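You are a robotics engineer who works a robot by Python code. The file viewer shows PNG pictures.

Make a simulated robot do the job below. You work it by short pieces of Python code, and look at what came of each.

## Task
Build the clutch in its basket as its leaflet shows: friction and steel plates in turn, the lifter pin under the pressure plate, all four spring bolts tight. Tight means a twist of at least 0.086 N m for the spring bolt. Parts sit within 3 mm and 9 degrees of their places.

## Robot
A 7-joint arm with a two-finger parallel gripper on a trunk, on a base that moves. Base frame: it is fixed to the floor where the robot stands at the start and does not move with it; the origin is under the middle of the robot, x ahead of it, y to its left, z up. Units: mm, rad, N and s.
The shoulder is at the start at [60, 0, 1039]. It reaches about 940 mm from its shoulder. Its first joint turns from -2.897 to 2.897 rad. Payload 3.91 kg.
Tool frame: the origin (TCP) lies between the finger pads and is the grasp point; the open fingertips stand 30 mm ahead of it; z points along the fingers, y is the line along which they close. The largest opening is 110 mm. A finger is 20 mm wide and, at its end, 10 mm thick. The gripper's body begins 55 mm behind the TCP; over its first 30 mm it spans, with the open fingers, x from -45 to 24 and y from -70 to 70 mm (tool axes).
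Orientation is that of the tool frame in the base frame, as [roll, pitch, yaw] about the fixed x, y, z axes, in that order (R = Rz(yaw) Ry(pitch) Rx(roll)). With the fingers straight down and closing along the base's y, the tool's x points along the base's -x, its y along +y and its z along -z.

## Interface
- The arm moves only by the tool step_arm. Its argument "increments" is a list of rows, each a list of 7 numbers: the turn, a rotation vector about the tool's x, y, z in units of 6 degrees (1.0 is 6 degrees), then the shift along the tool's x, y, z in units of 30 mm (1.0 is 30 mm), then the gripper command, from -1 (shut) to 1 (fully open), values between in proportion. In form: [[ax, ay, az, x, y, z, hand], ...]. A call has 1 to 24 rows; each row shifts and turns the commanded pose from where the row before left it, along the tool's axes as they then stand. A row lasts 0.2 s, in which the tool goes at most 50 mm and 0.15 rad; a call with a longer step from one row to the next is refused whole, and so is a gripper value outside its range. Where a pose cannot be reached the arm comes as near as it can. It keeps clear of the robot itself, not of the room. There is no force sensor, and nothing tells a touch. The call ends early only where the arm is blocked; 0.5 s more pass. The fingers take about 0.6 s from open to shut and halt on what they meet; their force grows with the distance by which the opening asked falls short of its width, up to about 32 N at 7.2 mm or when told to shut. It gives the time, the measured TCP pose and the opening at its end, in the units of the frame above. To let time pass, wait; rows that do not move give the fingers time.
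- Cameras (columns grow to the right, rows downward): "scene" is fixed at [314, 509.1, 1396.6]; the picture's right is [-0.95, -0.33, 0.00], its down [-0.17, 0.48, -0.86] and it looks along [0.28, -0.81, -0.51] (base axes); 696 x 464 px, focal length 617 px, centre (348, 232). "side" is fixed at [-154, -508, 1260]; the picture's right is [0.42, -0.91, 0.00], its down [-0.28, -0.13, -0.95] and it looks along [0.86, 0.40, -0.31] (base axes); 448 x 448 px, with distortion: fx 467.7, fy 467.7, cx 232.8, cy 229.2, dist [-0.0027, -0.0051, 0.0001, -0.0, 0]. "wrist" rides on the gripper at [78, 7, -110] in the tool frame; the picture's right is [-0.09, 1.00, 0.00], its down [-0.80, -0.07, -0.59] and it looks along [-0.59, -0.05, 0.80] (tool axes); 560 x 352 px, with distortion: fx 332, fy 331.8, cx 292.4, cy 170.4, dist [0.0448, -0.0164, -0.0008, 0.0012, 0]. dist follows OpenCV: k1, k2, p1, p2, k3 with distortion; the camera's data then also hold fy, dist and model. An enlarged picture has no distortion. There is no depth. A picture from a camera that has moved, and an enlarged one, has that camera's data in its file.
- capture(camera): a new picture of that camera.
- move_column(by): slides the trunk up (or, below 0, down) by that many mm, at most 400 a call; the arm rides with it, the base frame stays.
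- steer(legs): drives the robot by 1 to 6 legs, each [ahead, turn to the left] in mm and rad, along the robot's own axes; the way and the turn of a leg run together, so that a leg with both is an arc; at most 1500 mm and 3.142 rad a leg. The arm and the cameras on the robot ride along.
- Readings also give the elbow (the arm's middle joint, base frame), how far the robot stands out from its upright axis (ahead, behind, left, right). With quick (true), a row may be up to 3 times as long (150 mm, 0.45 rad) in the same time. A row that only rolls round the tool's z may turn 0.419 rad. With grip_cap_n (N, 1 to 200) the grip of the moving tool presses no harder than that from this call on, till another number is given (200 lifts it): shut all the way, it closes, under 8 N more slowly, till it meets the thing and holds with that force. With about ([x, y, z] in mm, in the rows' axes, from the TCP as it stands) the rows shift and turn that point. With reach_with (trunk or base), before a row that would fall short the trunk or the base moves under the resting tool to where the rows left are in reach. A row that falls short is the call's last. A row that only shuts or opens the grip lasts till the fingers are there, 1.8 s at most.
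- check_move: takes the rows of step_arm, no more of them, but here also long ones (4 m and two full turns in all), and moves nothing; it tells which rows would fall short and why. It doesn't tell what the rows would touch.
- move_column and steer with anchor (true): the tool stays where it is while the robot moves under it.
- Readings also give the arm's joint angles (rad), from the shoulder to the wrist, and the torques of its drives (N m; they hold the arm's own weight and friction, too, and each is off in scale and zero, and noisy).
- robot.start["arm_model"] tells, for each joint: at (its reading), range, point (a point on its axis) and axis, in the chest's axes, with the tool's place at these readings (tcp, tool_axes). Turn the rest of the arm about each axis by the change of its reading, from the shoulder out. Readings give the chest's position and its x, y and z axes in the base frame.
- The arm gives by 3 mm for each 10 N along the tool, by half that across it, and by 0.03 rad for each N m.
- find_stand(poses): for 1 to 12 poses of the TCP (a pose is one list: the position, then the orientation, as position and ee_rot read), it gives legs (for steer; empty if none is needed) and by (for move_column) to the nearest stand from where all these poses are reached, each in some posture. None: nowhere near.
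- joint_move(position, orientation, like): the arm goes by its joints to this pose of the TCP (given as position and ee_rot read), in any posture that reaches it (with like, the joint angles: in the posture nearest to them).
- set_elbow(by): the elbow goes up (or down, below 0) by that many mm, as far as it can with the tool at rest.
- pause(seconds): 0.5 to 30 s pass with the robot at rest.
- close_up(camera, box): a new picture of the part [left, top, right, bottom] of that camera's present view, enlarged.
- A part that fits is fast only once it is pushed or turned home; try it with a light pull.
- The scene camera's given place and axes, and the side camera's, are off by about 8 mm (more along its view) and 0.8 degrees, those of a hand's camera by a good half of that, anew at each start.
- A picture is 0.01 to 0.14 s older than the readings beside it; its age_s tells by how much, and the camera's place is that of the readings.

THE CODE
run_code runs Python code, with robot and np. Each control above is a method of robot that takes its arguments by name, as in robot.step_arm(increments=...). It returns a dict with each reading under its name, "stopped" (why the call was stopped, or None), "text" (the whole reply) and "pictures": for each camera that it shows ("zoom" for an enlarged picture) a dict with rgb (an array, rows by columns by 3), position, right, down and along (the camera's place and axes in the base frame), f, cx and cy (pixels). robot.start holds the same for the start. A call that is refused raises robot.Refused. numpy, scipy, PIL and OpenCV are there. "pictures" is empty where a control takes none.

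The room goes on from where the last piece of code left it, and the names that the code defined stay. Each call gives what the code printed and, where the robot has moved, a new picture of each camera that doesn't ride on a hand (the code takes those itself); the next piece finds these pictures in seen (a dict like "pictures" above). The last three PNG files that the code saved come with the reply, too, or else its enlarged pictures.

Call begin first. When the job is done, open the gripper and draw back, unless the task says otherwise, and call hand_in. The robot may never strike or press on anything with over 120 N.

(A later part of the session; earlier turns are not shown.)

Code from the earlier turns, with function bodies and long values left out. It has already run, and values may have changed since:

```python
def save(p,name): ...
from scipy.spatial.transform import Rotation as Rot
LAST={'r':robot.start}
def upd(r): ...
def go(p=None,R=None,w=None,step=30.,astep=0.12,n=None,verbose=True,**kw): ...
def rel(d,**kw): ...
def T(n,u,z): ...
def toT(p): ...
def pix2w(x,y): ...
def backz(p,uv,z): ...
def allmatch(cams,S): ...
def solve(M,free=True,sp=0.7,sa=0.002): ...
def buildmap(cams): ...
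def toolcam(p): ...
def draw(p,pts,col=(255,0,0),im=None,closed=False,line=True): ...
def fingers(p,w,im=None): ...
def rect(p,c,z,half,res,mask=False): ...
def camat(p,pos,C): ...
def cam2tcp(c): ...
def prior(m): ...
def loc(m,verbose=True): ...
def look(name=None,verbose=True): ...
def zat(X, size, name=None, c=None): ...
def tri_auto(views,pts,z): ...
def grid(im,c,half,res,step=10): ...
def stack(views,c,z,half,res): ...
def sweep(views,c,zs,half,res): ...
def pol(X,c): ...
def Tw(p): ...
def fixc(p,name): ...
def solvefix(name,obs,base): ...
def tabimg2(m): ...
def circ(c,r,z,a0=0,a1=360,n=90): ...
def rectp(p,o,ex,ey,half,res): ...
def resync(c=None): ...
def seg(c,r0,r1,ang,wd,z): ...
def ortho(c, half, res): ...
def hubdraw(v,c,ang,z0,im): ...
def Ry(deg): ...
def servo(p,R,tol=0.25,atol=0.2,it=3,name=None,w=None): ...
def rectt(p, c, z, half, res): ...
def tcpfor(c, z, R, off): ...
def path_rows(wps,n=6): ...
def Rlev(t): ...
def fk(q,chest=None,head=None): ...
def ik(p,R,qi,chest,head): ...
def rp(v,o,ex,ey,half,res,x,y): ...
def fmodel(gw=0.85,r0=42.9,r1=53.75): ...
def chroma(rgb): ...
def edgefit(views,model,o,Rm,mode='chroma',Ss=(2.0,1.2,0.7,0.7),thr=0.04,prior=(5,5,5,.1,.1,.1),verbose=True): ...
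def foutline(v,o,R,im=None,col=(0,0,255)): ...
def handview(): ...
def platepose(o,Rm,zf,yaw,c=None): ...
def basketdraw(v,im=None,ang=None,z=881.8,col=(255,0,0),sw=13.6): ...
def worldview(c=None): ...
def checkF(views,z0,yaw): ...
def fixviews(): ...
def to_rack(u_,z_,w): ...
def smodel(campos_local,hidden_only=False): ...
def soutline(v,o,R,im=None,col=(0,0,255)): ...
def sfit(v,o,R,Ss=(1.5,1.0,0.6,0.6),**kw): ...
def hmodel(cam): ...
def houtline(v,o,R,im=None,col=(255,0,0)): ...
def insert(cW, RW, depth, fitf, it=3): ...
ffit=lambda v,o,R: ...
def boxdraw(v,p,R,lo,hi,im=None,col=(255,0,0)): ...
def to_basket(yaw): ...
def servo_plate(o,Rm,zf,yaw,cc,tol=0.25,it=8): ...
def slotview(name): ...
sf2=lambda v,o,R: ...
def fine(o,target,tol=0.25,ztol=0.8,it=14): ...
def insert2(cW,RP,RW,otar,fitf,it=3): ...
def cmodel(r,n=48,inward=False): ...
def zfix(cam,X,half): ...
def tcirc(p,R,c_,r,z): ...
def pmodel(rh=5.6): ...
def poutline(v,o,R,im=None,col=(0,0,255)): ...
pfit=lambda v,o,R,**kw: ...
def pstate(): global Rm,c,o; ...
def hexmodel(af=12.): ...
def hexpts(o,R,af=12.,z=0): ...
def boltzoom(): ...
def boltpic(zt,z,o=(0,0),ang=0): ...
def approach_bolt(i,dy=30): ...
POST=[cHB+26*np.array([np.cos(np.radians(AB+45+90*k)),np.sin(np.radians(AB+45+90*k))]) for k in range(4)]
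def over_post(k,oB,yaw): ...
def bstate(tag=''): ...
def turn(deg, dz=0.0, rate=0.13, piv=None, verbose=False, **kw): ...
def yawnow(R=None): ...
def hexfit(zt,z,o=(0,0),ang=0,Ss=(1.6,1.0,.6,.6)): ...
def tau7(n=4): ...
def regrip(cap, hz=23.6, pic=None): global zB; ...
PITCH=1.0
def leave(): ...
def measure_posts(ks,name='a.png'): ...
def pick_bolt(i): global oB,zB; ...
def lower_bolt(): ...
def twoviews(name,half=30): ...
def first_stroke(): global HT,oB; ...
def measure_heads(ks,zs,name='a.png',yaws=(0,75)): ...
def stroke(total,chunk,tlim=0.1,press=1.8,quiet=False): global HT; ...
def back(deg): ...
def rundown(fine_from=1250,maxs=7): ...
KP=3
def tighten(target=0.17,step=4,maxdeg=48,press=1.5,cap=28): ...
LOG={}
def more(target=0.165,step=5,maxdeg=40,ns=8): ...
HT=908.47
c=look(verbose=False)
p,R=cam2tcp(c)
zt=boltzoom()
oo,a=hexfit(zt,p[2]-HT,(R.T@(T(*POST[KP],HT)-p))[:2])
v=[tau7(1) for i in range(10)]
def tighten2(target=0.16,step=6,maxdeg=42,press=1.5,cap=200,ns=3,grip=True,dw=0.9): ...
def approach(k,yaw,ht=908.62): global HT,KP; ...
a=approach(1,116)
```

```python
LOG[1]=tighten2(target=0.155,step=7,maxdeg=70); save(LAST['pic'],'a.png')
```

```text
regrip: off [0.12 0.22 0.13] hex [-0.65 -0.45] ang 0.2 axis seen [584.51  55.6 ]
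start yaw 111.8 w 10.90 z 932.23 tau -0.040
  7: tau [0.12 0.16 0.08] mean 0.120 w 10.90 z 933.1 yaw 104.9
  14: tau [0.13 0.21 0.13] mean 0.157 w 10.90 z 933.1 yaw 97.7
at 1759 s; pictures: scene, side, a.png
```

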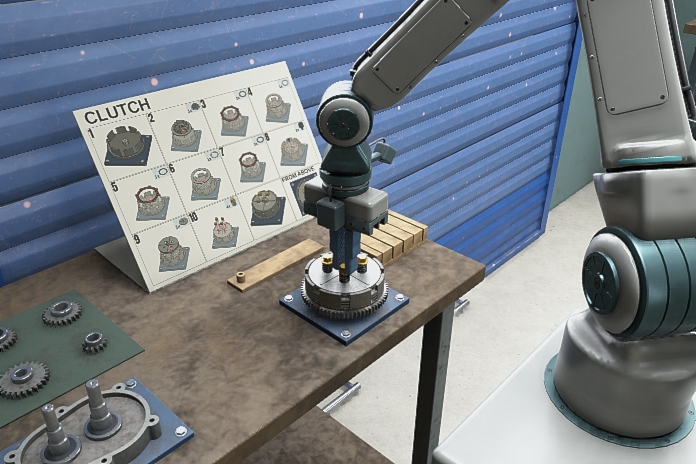

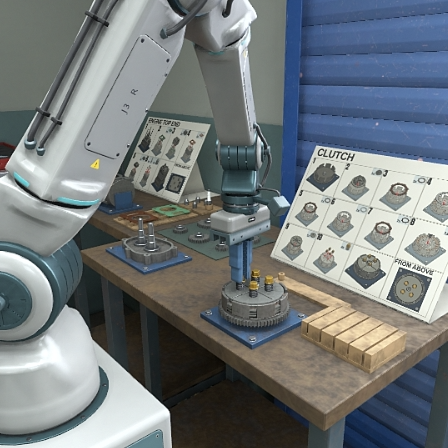

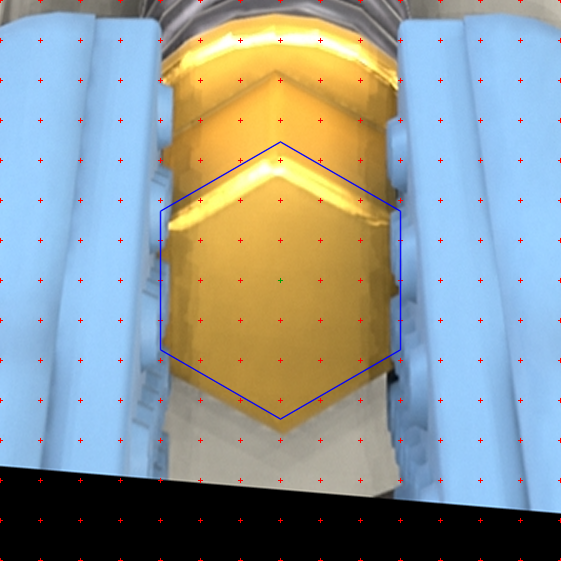

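```python
LOG[1]+=tighten2(target=0.19,step=7,maxdeg=42,grip=False,ns=4); save(LAST['pic'],'a.png')
```

```text
start yaw 97.9 w 10.90 z 931.92 tau 0.095
  7: tau [0.17 0.16 0.12 0.13] mean 0.145 w 10.90 z 933.1 yaw 90.8
  14: tau [0.2  0.17 0.13 0.08] mean 0.145 w 10.90 z 931.2 yaw 84.1
  21: tau [0.15 0.17 0.13 0.11] mean 0.140 w 11.00 z 931.2 yaw 76.7
  28: tau [0.23 0.15 0.13 0.1 ] mean 0.152 w 11.00 z 931.2 yaw 69.7
  35: tau [0.3  0.17 0.15 0.11] mean 0.182 w 11.00 z 931.2 yaw 62.9
  42: tau [0.21 0.22 0.19 0.11] mean 0.182 w 11.00 z 931.2 yaw 55.6
at 1769 s; pictures: scene, side, a.png
```

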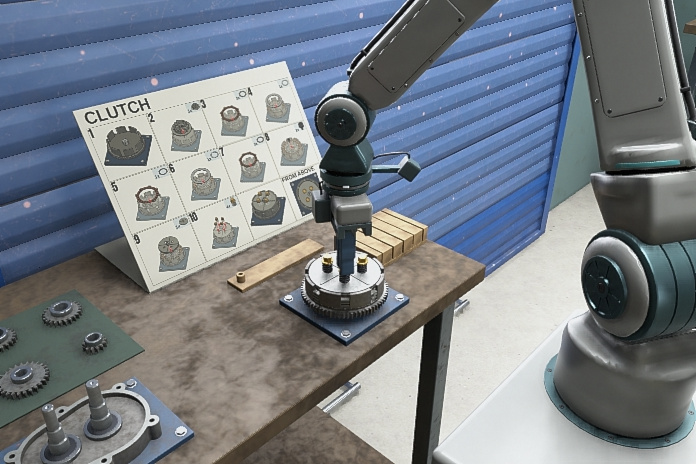

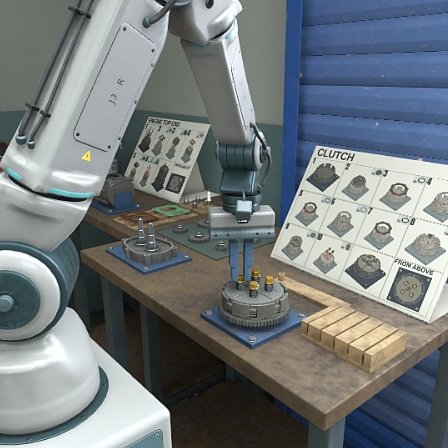

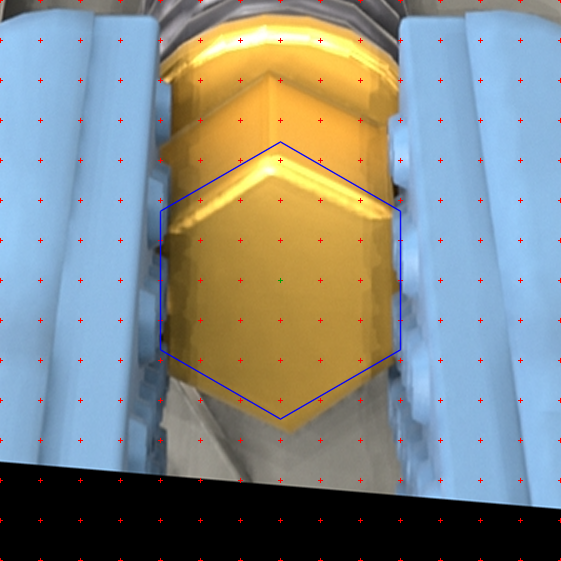

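```python
leave()
a=approach(0,84)
```

```text
servo 0 n 117 err [-0.53 -0.36 -0.2 ] [-0.07  0.16 -0.37]
116 [621.57  53.96 932.07] 84.1880759577615
[ 0.53  0.23 23.45] 4.150265167025099
at 1777 s; pictures: scene, side, a.png
```

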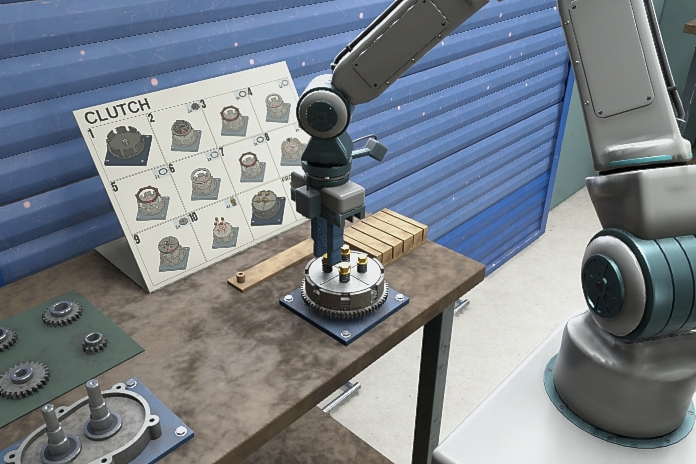

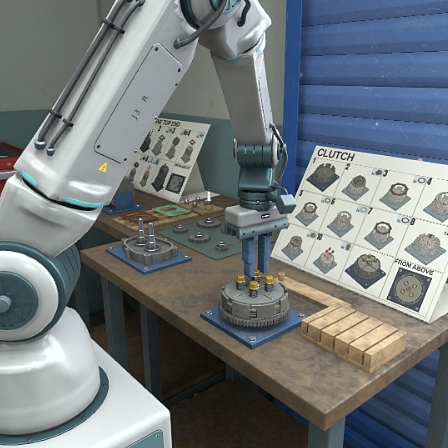

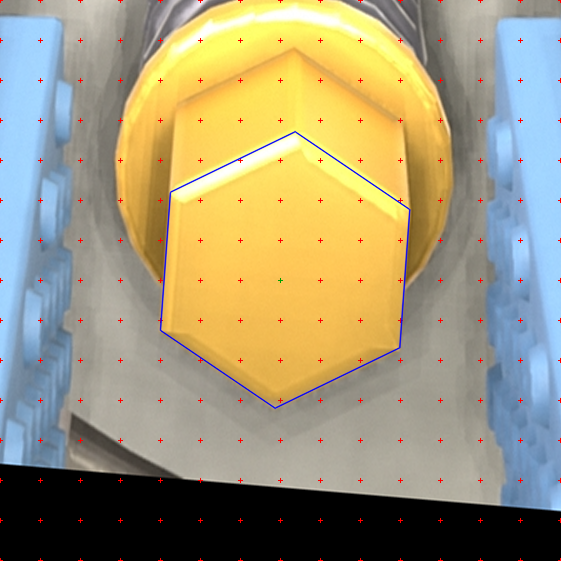

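```python
LOG[0]=tighten2(target=0.185,step=7,maxdeg=56,ns=4); save(LAST['pic'],'a.png')
```

```text
regrip: off [-0.19  0.47 -0.54] hex [-0.82  0.11] ang -0.3 axis seen [621.38  53.66]
start yaw 79.6 w 10.80 z 932.60 tau -0.015
  7: tau [0.03 0.11 0.07 0.06] mean 0.068 w 10.70 z 931.6 yaw 72.9
  14: tau [0.11 0.14 0.07 0.08] mean 0.100 w 10.80 z 931.6 yaw 65.8
  21: tau [0.08 0.15 0.09 0.05] mean 0.092 w 10.80 z 931.6 yaw 58.8
  28: tau [0.1  0.17 0.11 0.08] mean 0.115 w 10.80 z 931.6 yaw 51.6
  35: tau [0.08 0.17 0.14 0.08] mean 0.118 w 10.80 z 933.1 yaw 44.7
  42: tau [0.21 0.17 0.12 0.09] mean 0.147 w 10.80 z 933.0 yaw 37.6
  49: tau [0.21 0.16 0.15 0.1 ] mean 0.155 w 10.80 z 933.0 yaw 30.7
  56: tau [0.23 0.18 0.12 0.08] mean 0.152 w 11.00 z 933.0 yaw 23.8
at 1794 s; pictures: scene, side, a.png
```

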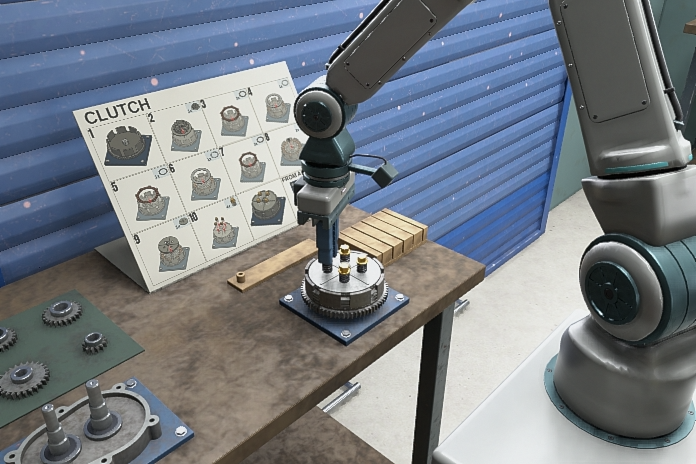

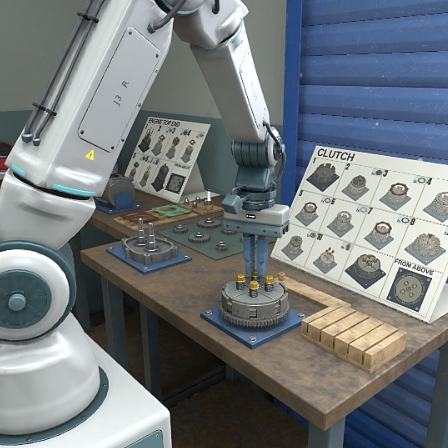

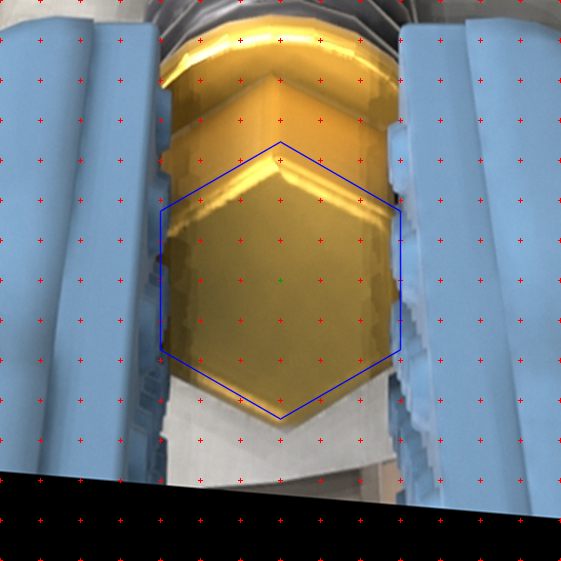

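```python
LOG[0]+=tighten2(target=0.175,step=7,maxdeg=14,grip=False,ns=4,dw=0.6); save(LAST['pic'],'b.png')
leave()
a=approach(2,113)
```

```text
start yaw 23.8 w 11.00 z 932.40 tau 0.070
  7: tau [0.25 0.2  0.16 0.11] mean 0.180 w 11.00 z 933.0 yaw 16.9
servo 0 n 154 err [-0.48  0.2  -0.12] [ 0.06 -0.15  0.5 ]
141 [582.88  18.24 933.07] 113.01679743574228
[-0.66 -0.21 24.45] 1.5383430612367472
at 1806 s; pictures: scene, side, b.png, a.png
```

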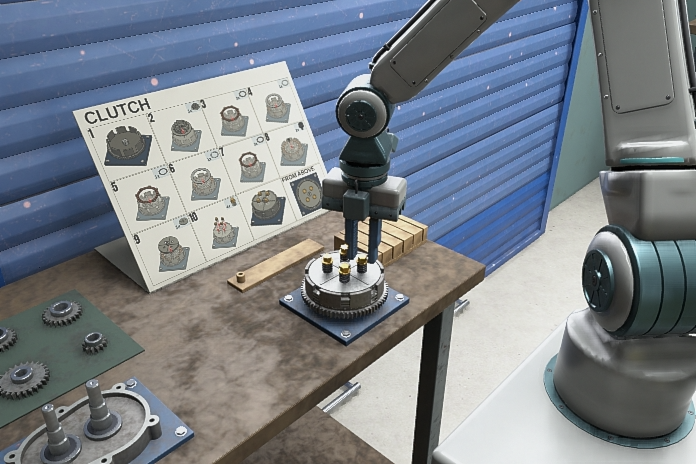

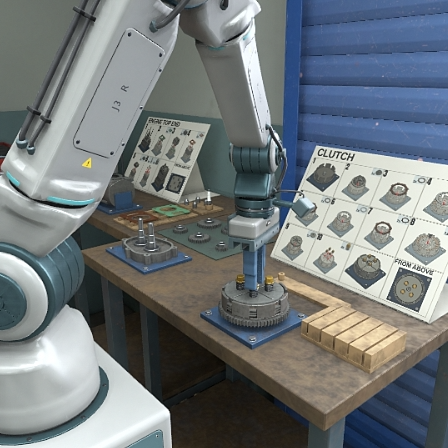

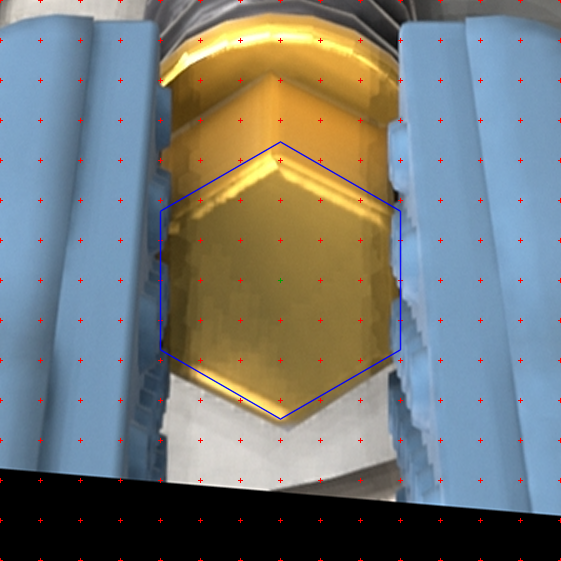

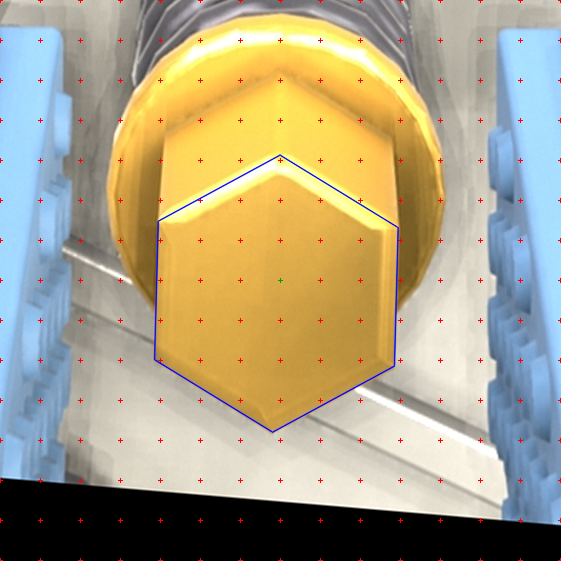

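```python
LOG[2]=tighten2(target=0.18,step=7,maxdeg=63,ns=4,dw=0.7); save(LAST['pic'],'a.png')
```

```text
regrip: off [ 0.27 -0.49 -0.58] hex [-0.68 -0.29] ang 0.2 axis seen [582.77  19.24]
start yaw 111.2 w 10.90 z 932.81 tau -0.005
  7: tau [0.14 0.13 0.09 0.06] mean 0.105 w 11.00 z 932.6 yaw 104.3
  14: tau [0.13 0.15 0.12 0.08] mean 0.120 w 11.00 z 932.6 yaw 97.3
  21: tau [0.17 0.16 0.11 0.14] mean 0.145 w 11.00 z 932.7 yaw 90.6
  28: tau [0.13 0.21 0.18 0.14] mean 0.165 w 11.00 z 932.7 yaw 83.5
  35: tau [0.19 0.17 0.15 0.12] mean 0.158 w 11.00 z 931.7 yaw 76.4
  42: tau [0.22 0.18 0.13 0.12] mean 0.163 w 11.00 z 931.8 yaw 69.6
  49: tau [0.25 0.22 0.15 0.16] mean 0.195 w 11.10 z 931.8 yaw 62.3
at 1822 s; pictures: scene, side, a.png
```

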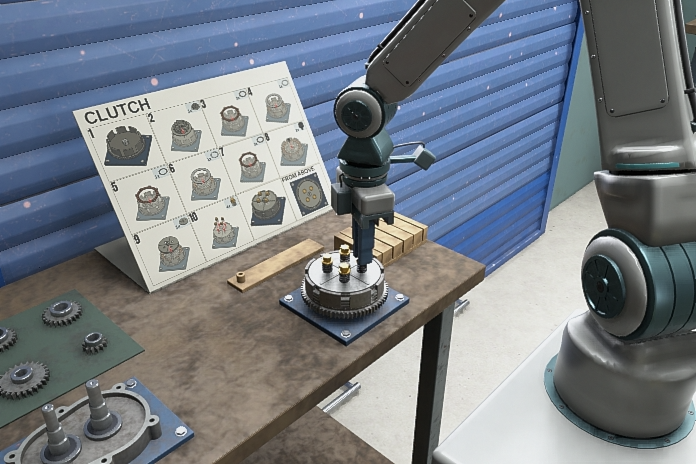

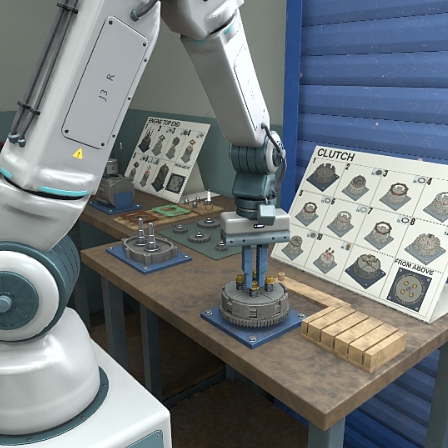

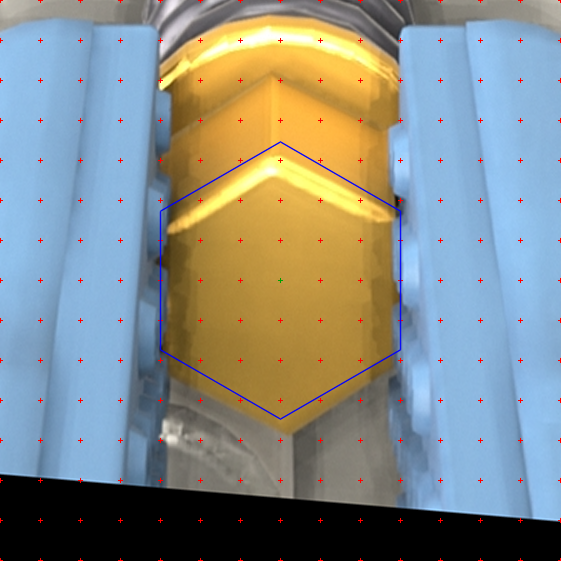

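```python
leave()
a=approach(3,122,908.47)
if abs(a)<8:
    LOG[3]+=tighten2(target=0.17,step=7,maxdeg=14,ns=4,dw=0.6); save(LAST['pic'],'b.png')
```

```text
servo 0 n 163 err [0.01 0.17 0.15] [ 0.34  0.16 -0.11]
152 [619.98  17.1  932.  ] 121.9117229673342
[-0.41  0.52 23.53] -2.9926429603226077
regrip: off [0.29 0.51 0.16] hex [-0.47 -0.28] ang 0.1 axis seen [619.45  17.11]
start yaw 125.4 w 10.80 z 931.91 tau 0.000
  7: tau [0.19 0.15 0.14 0.08] mean 0.140 w 10.70 z 931.7 yaw 118.5
  14: tau [0.26 0.18 0.16 0.1 ] mean 0.175 w 10.80 z 931.6 yaw 111.6
at 1839 s; pictures: scene, side, a.png, b.png
```

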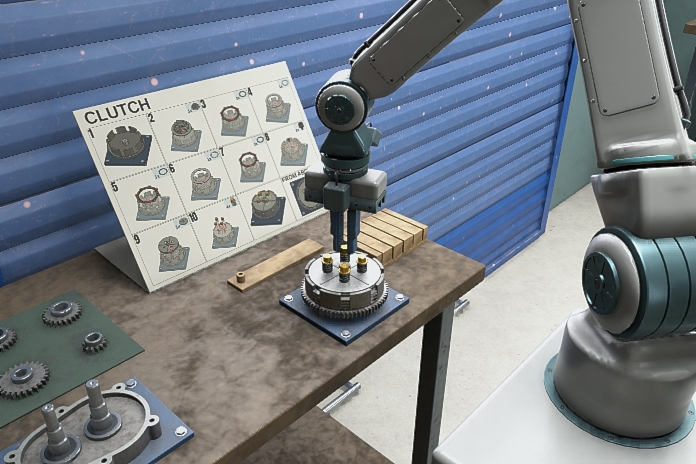

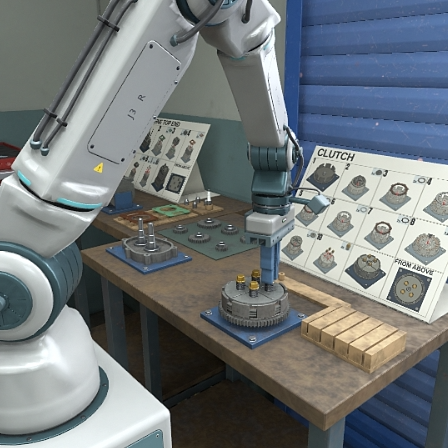

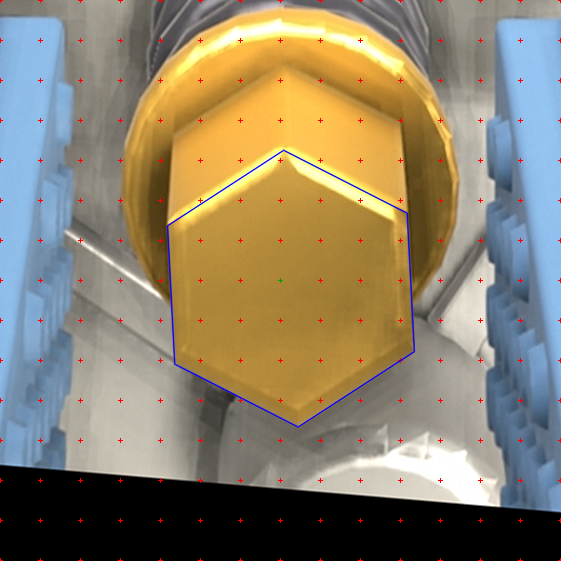

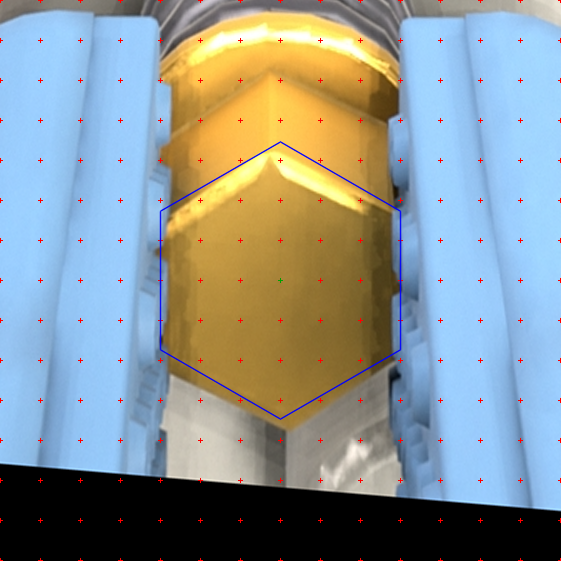

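```python
leave()
V=measure_heads(0,0,'a.png',yaws=(75,0))
s1=robot.close_up(camera='scene',box=[275,225,415,350])['pictures']['zoom']['rgb']
s2=robot.close_up(camera='side',box=[195,255,315,355])['pictures']['zoom']['rgb']
save(s1,'b.png'); save(s2,'c.png')
```

```text
at 1848 s; pictures: scene, side, a.png, b.png, c.png
```

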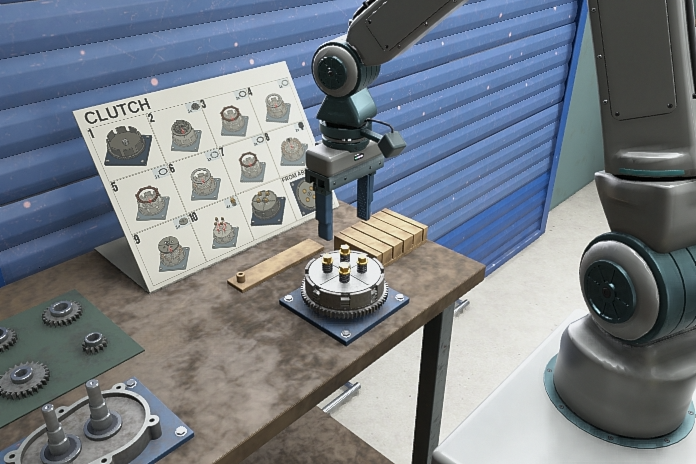

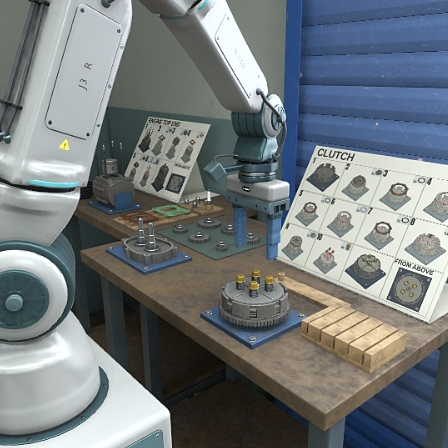

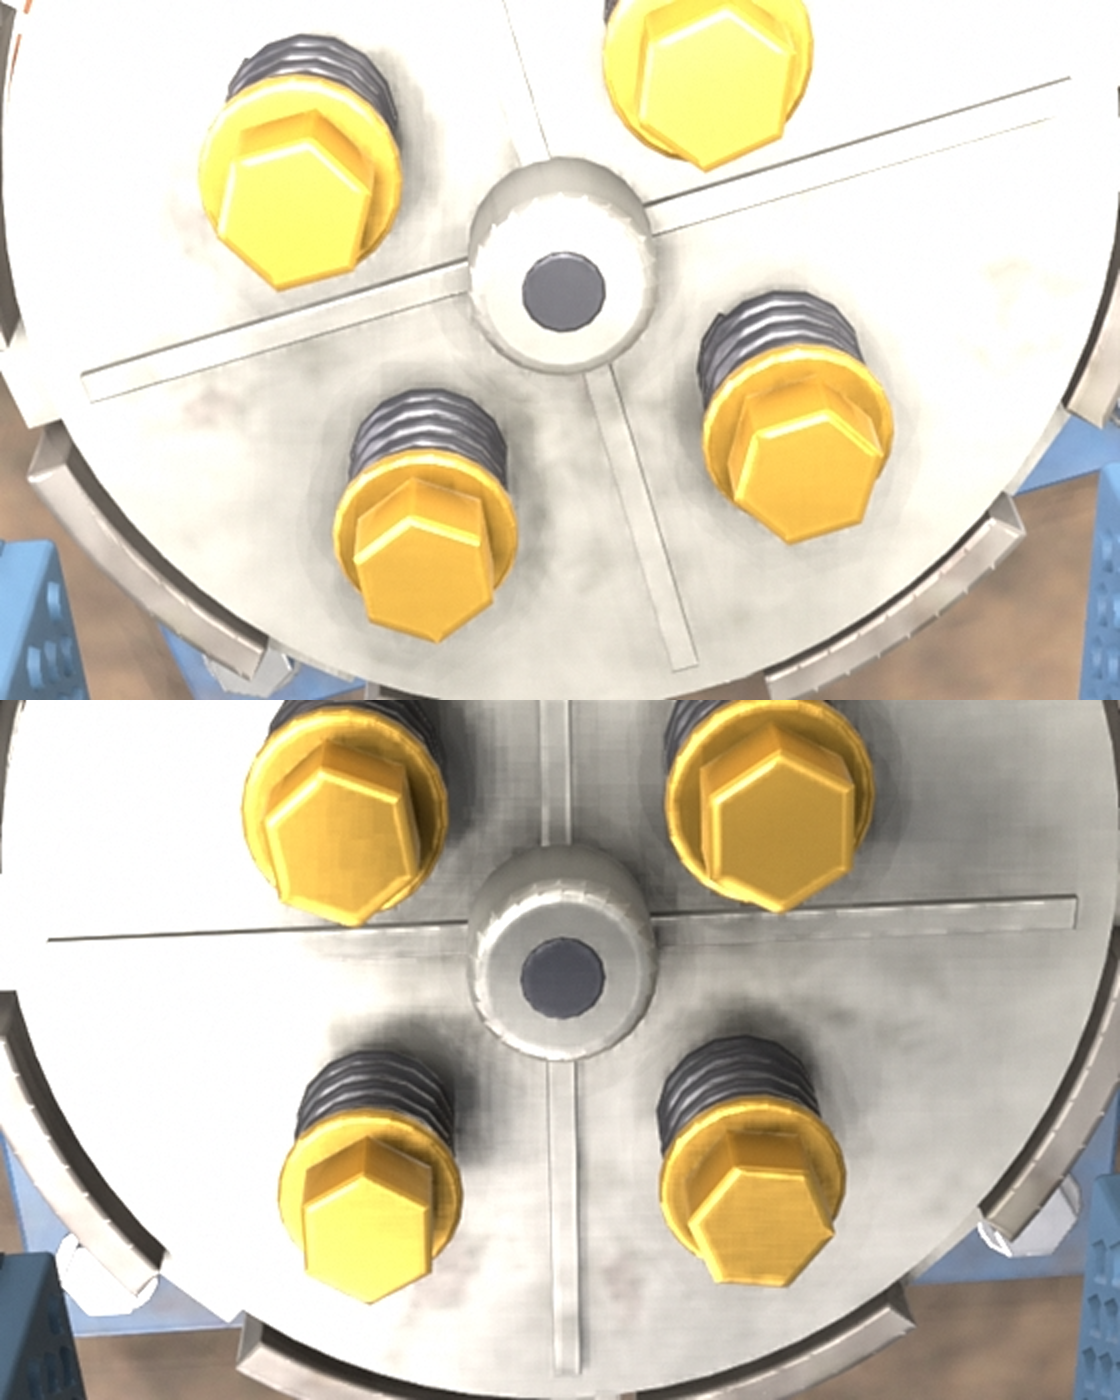

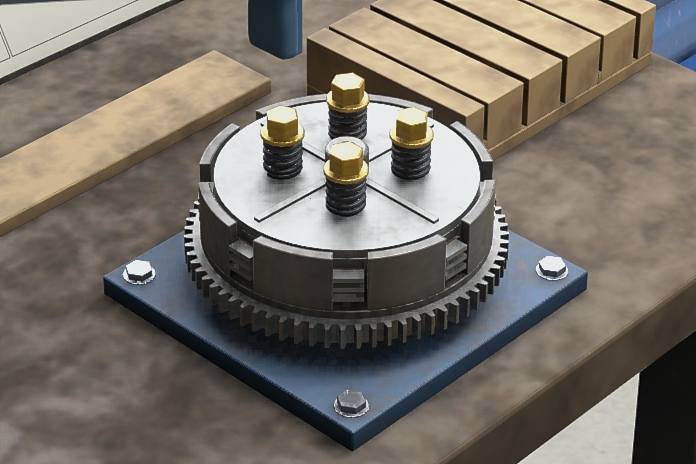

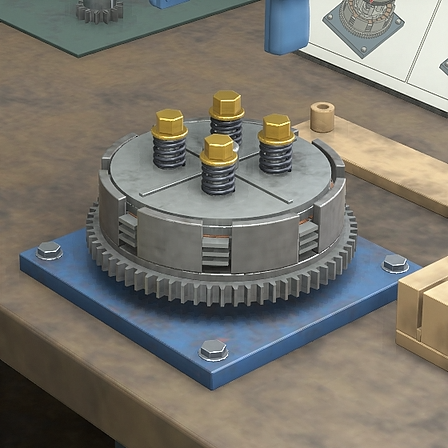

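```python
# pixel centres of the hex tops in the two views (2x pictures): yaw 75 first, yaw 0 second
pts={0:((707,88),(366,1240-700)),1:((798,480),(341,858-700)),2:((425,578),(780,838-700)),3:((291,213),(761,1226-700))}
def ray(c,u,v):
    d=np.array(c['along'])+np.array(c['right'])*(u-c['cx'])/c['f']+np.array(c['down'])*(v-c['cy'])/c['f']; return np.array(c['position'],float),d/np.linalg.norm(d)
def tri2(a,b):
    A=np.zeros((3,3)); B=np.zeros(3); rs=[ray(V[0],a[0]/2-.25,a[1]/2-.25),ray(V[1],b[0]/2-.25,b[1]/2-.25)]
    for o,d in rs: M=np.eye(3)-np.outer(d,d); A+=M; B+=M@o
    X=np.linalg.solve(A,B); return toT(X),max(np.linalg.norm(np.cross(X-o,d)) for o,d in rs)
A_=[p[0] for p in pts.values()]; B_=[p[1] for p in pts.values()]
for a_ in A_:
    best=min((tri2(a_,b_) for b_ in B_),key=lambda t:t[1]+abs(t[0][2]-908)*0.02); print(a_,best)
print('knob',tri2((564,291),(563,978-700)))
go(w=110,n=4,verbose=False)
go(T(590,30,1060),Ry(0),verbose=False)
go(T(520,-20,1120),Ry(0))
s0=robot.start['pictures']['scene']['rgb']
save(s0,'a.png')
save(robot.close_up(camera='scene',box=[200,150,345,265])['pictures']['zoom']['rgb'],'b.png')
```

```text
(707, 88) (array([583.47,  18.63, 908.06]), np.float64(0.13821493757448364))
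(798, 480) (array([585.37,  55.56, 907.87]), np.float64(0.2003807538774689))
(425, 578) (array([621.16,  53.44, 908.5 ]), np.float64(0.028190507093722082))
(291, 213) (array([619.56,  16.68, 908.19]), np.float64(0.009117542752980967))
knob (array([601.36,  36.74, 894.13]), np.float64(0.03276050553676897))
at [ 466.8 -227.5 1119.3] err [-0.91  0.64 -0.7 ] [ 0.17 -0.14 -0.18] grip 109.6 tau [-0.7, -4.72, -0.33, -7.19, -0.07, 0.14, 0.03]
at 1852 s; pictures: scene, side, a.png, b.png
```

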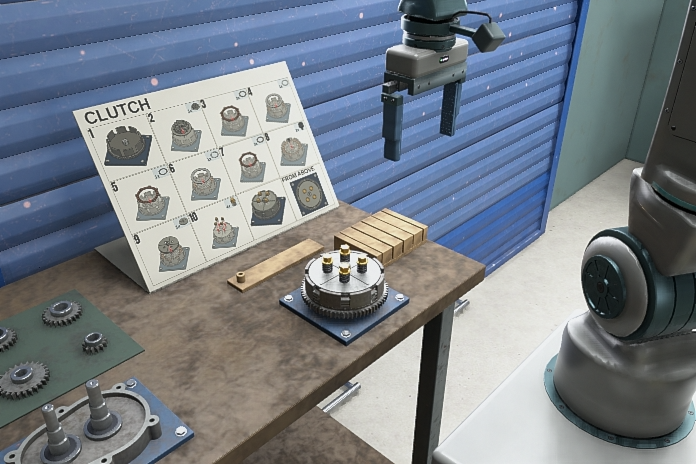

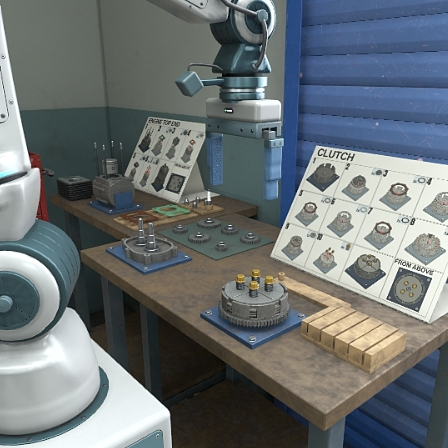

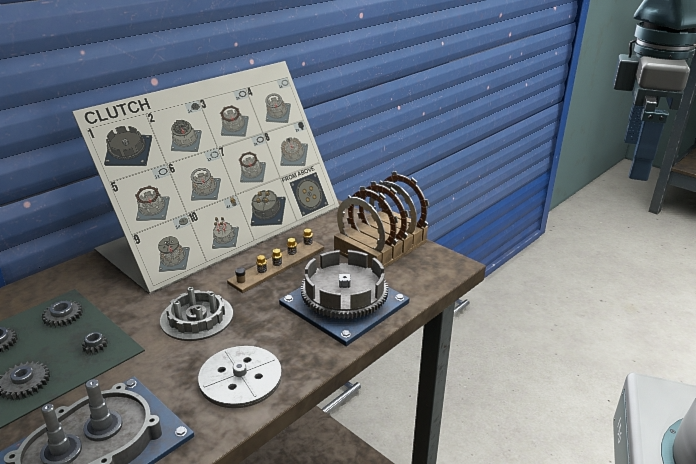

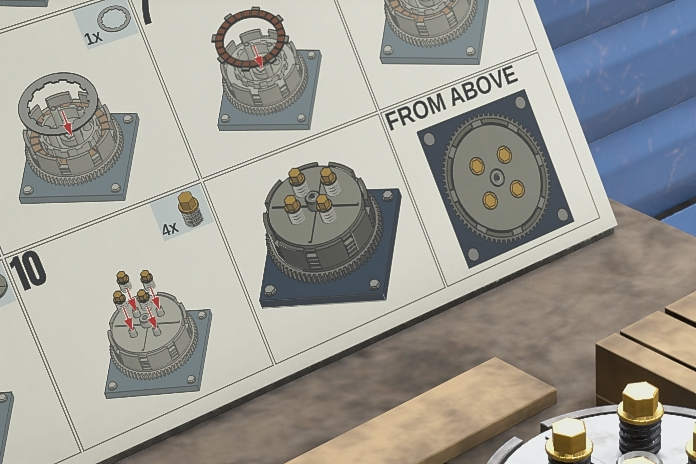

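Request:
hand_in()

```text
Handed in.
```

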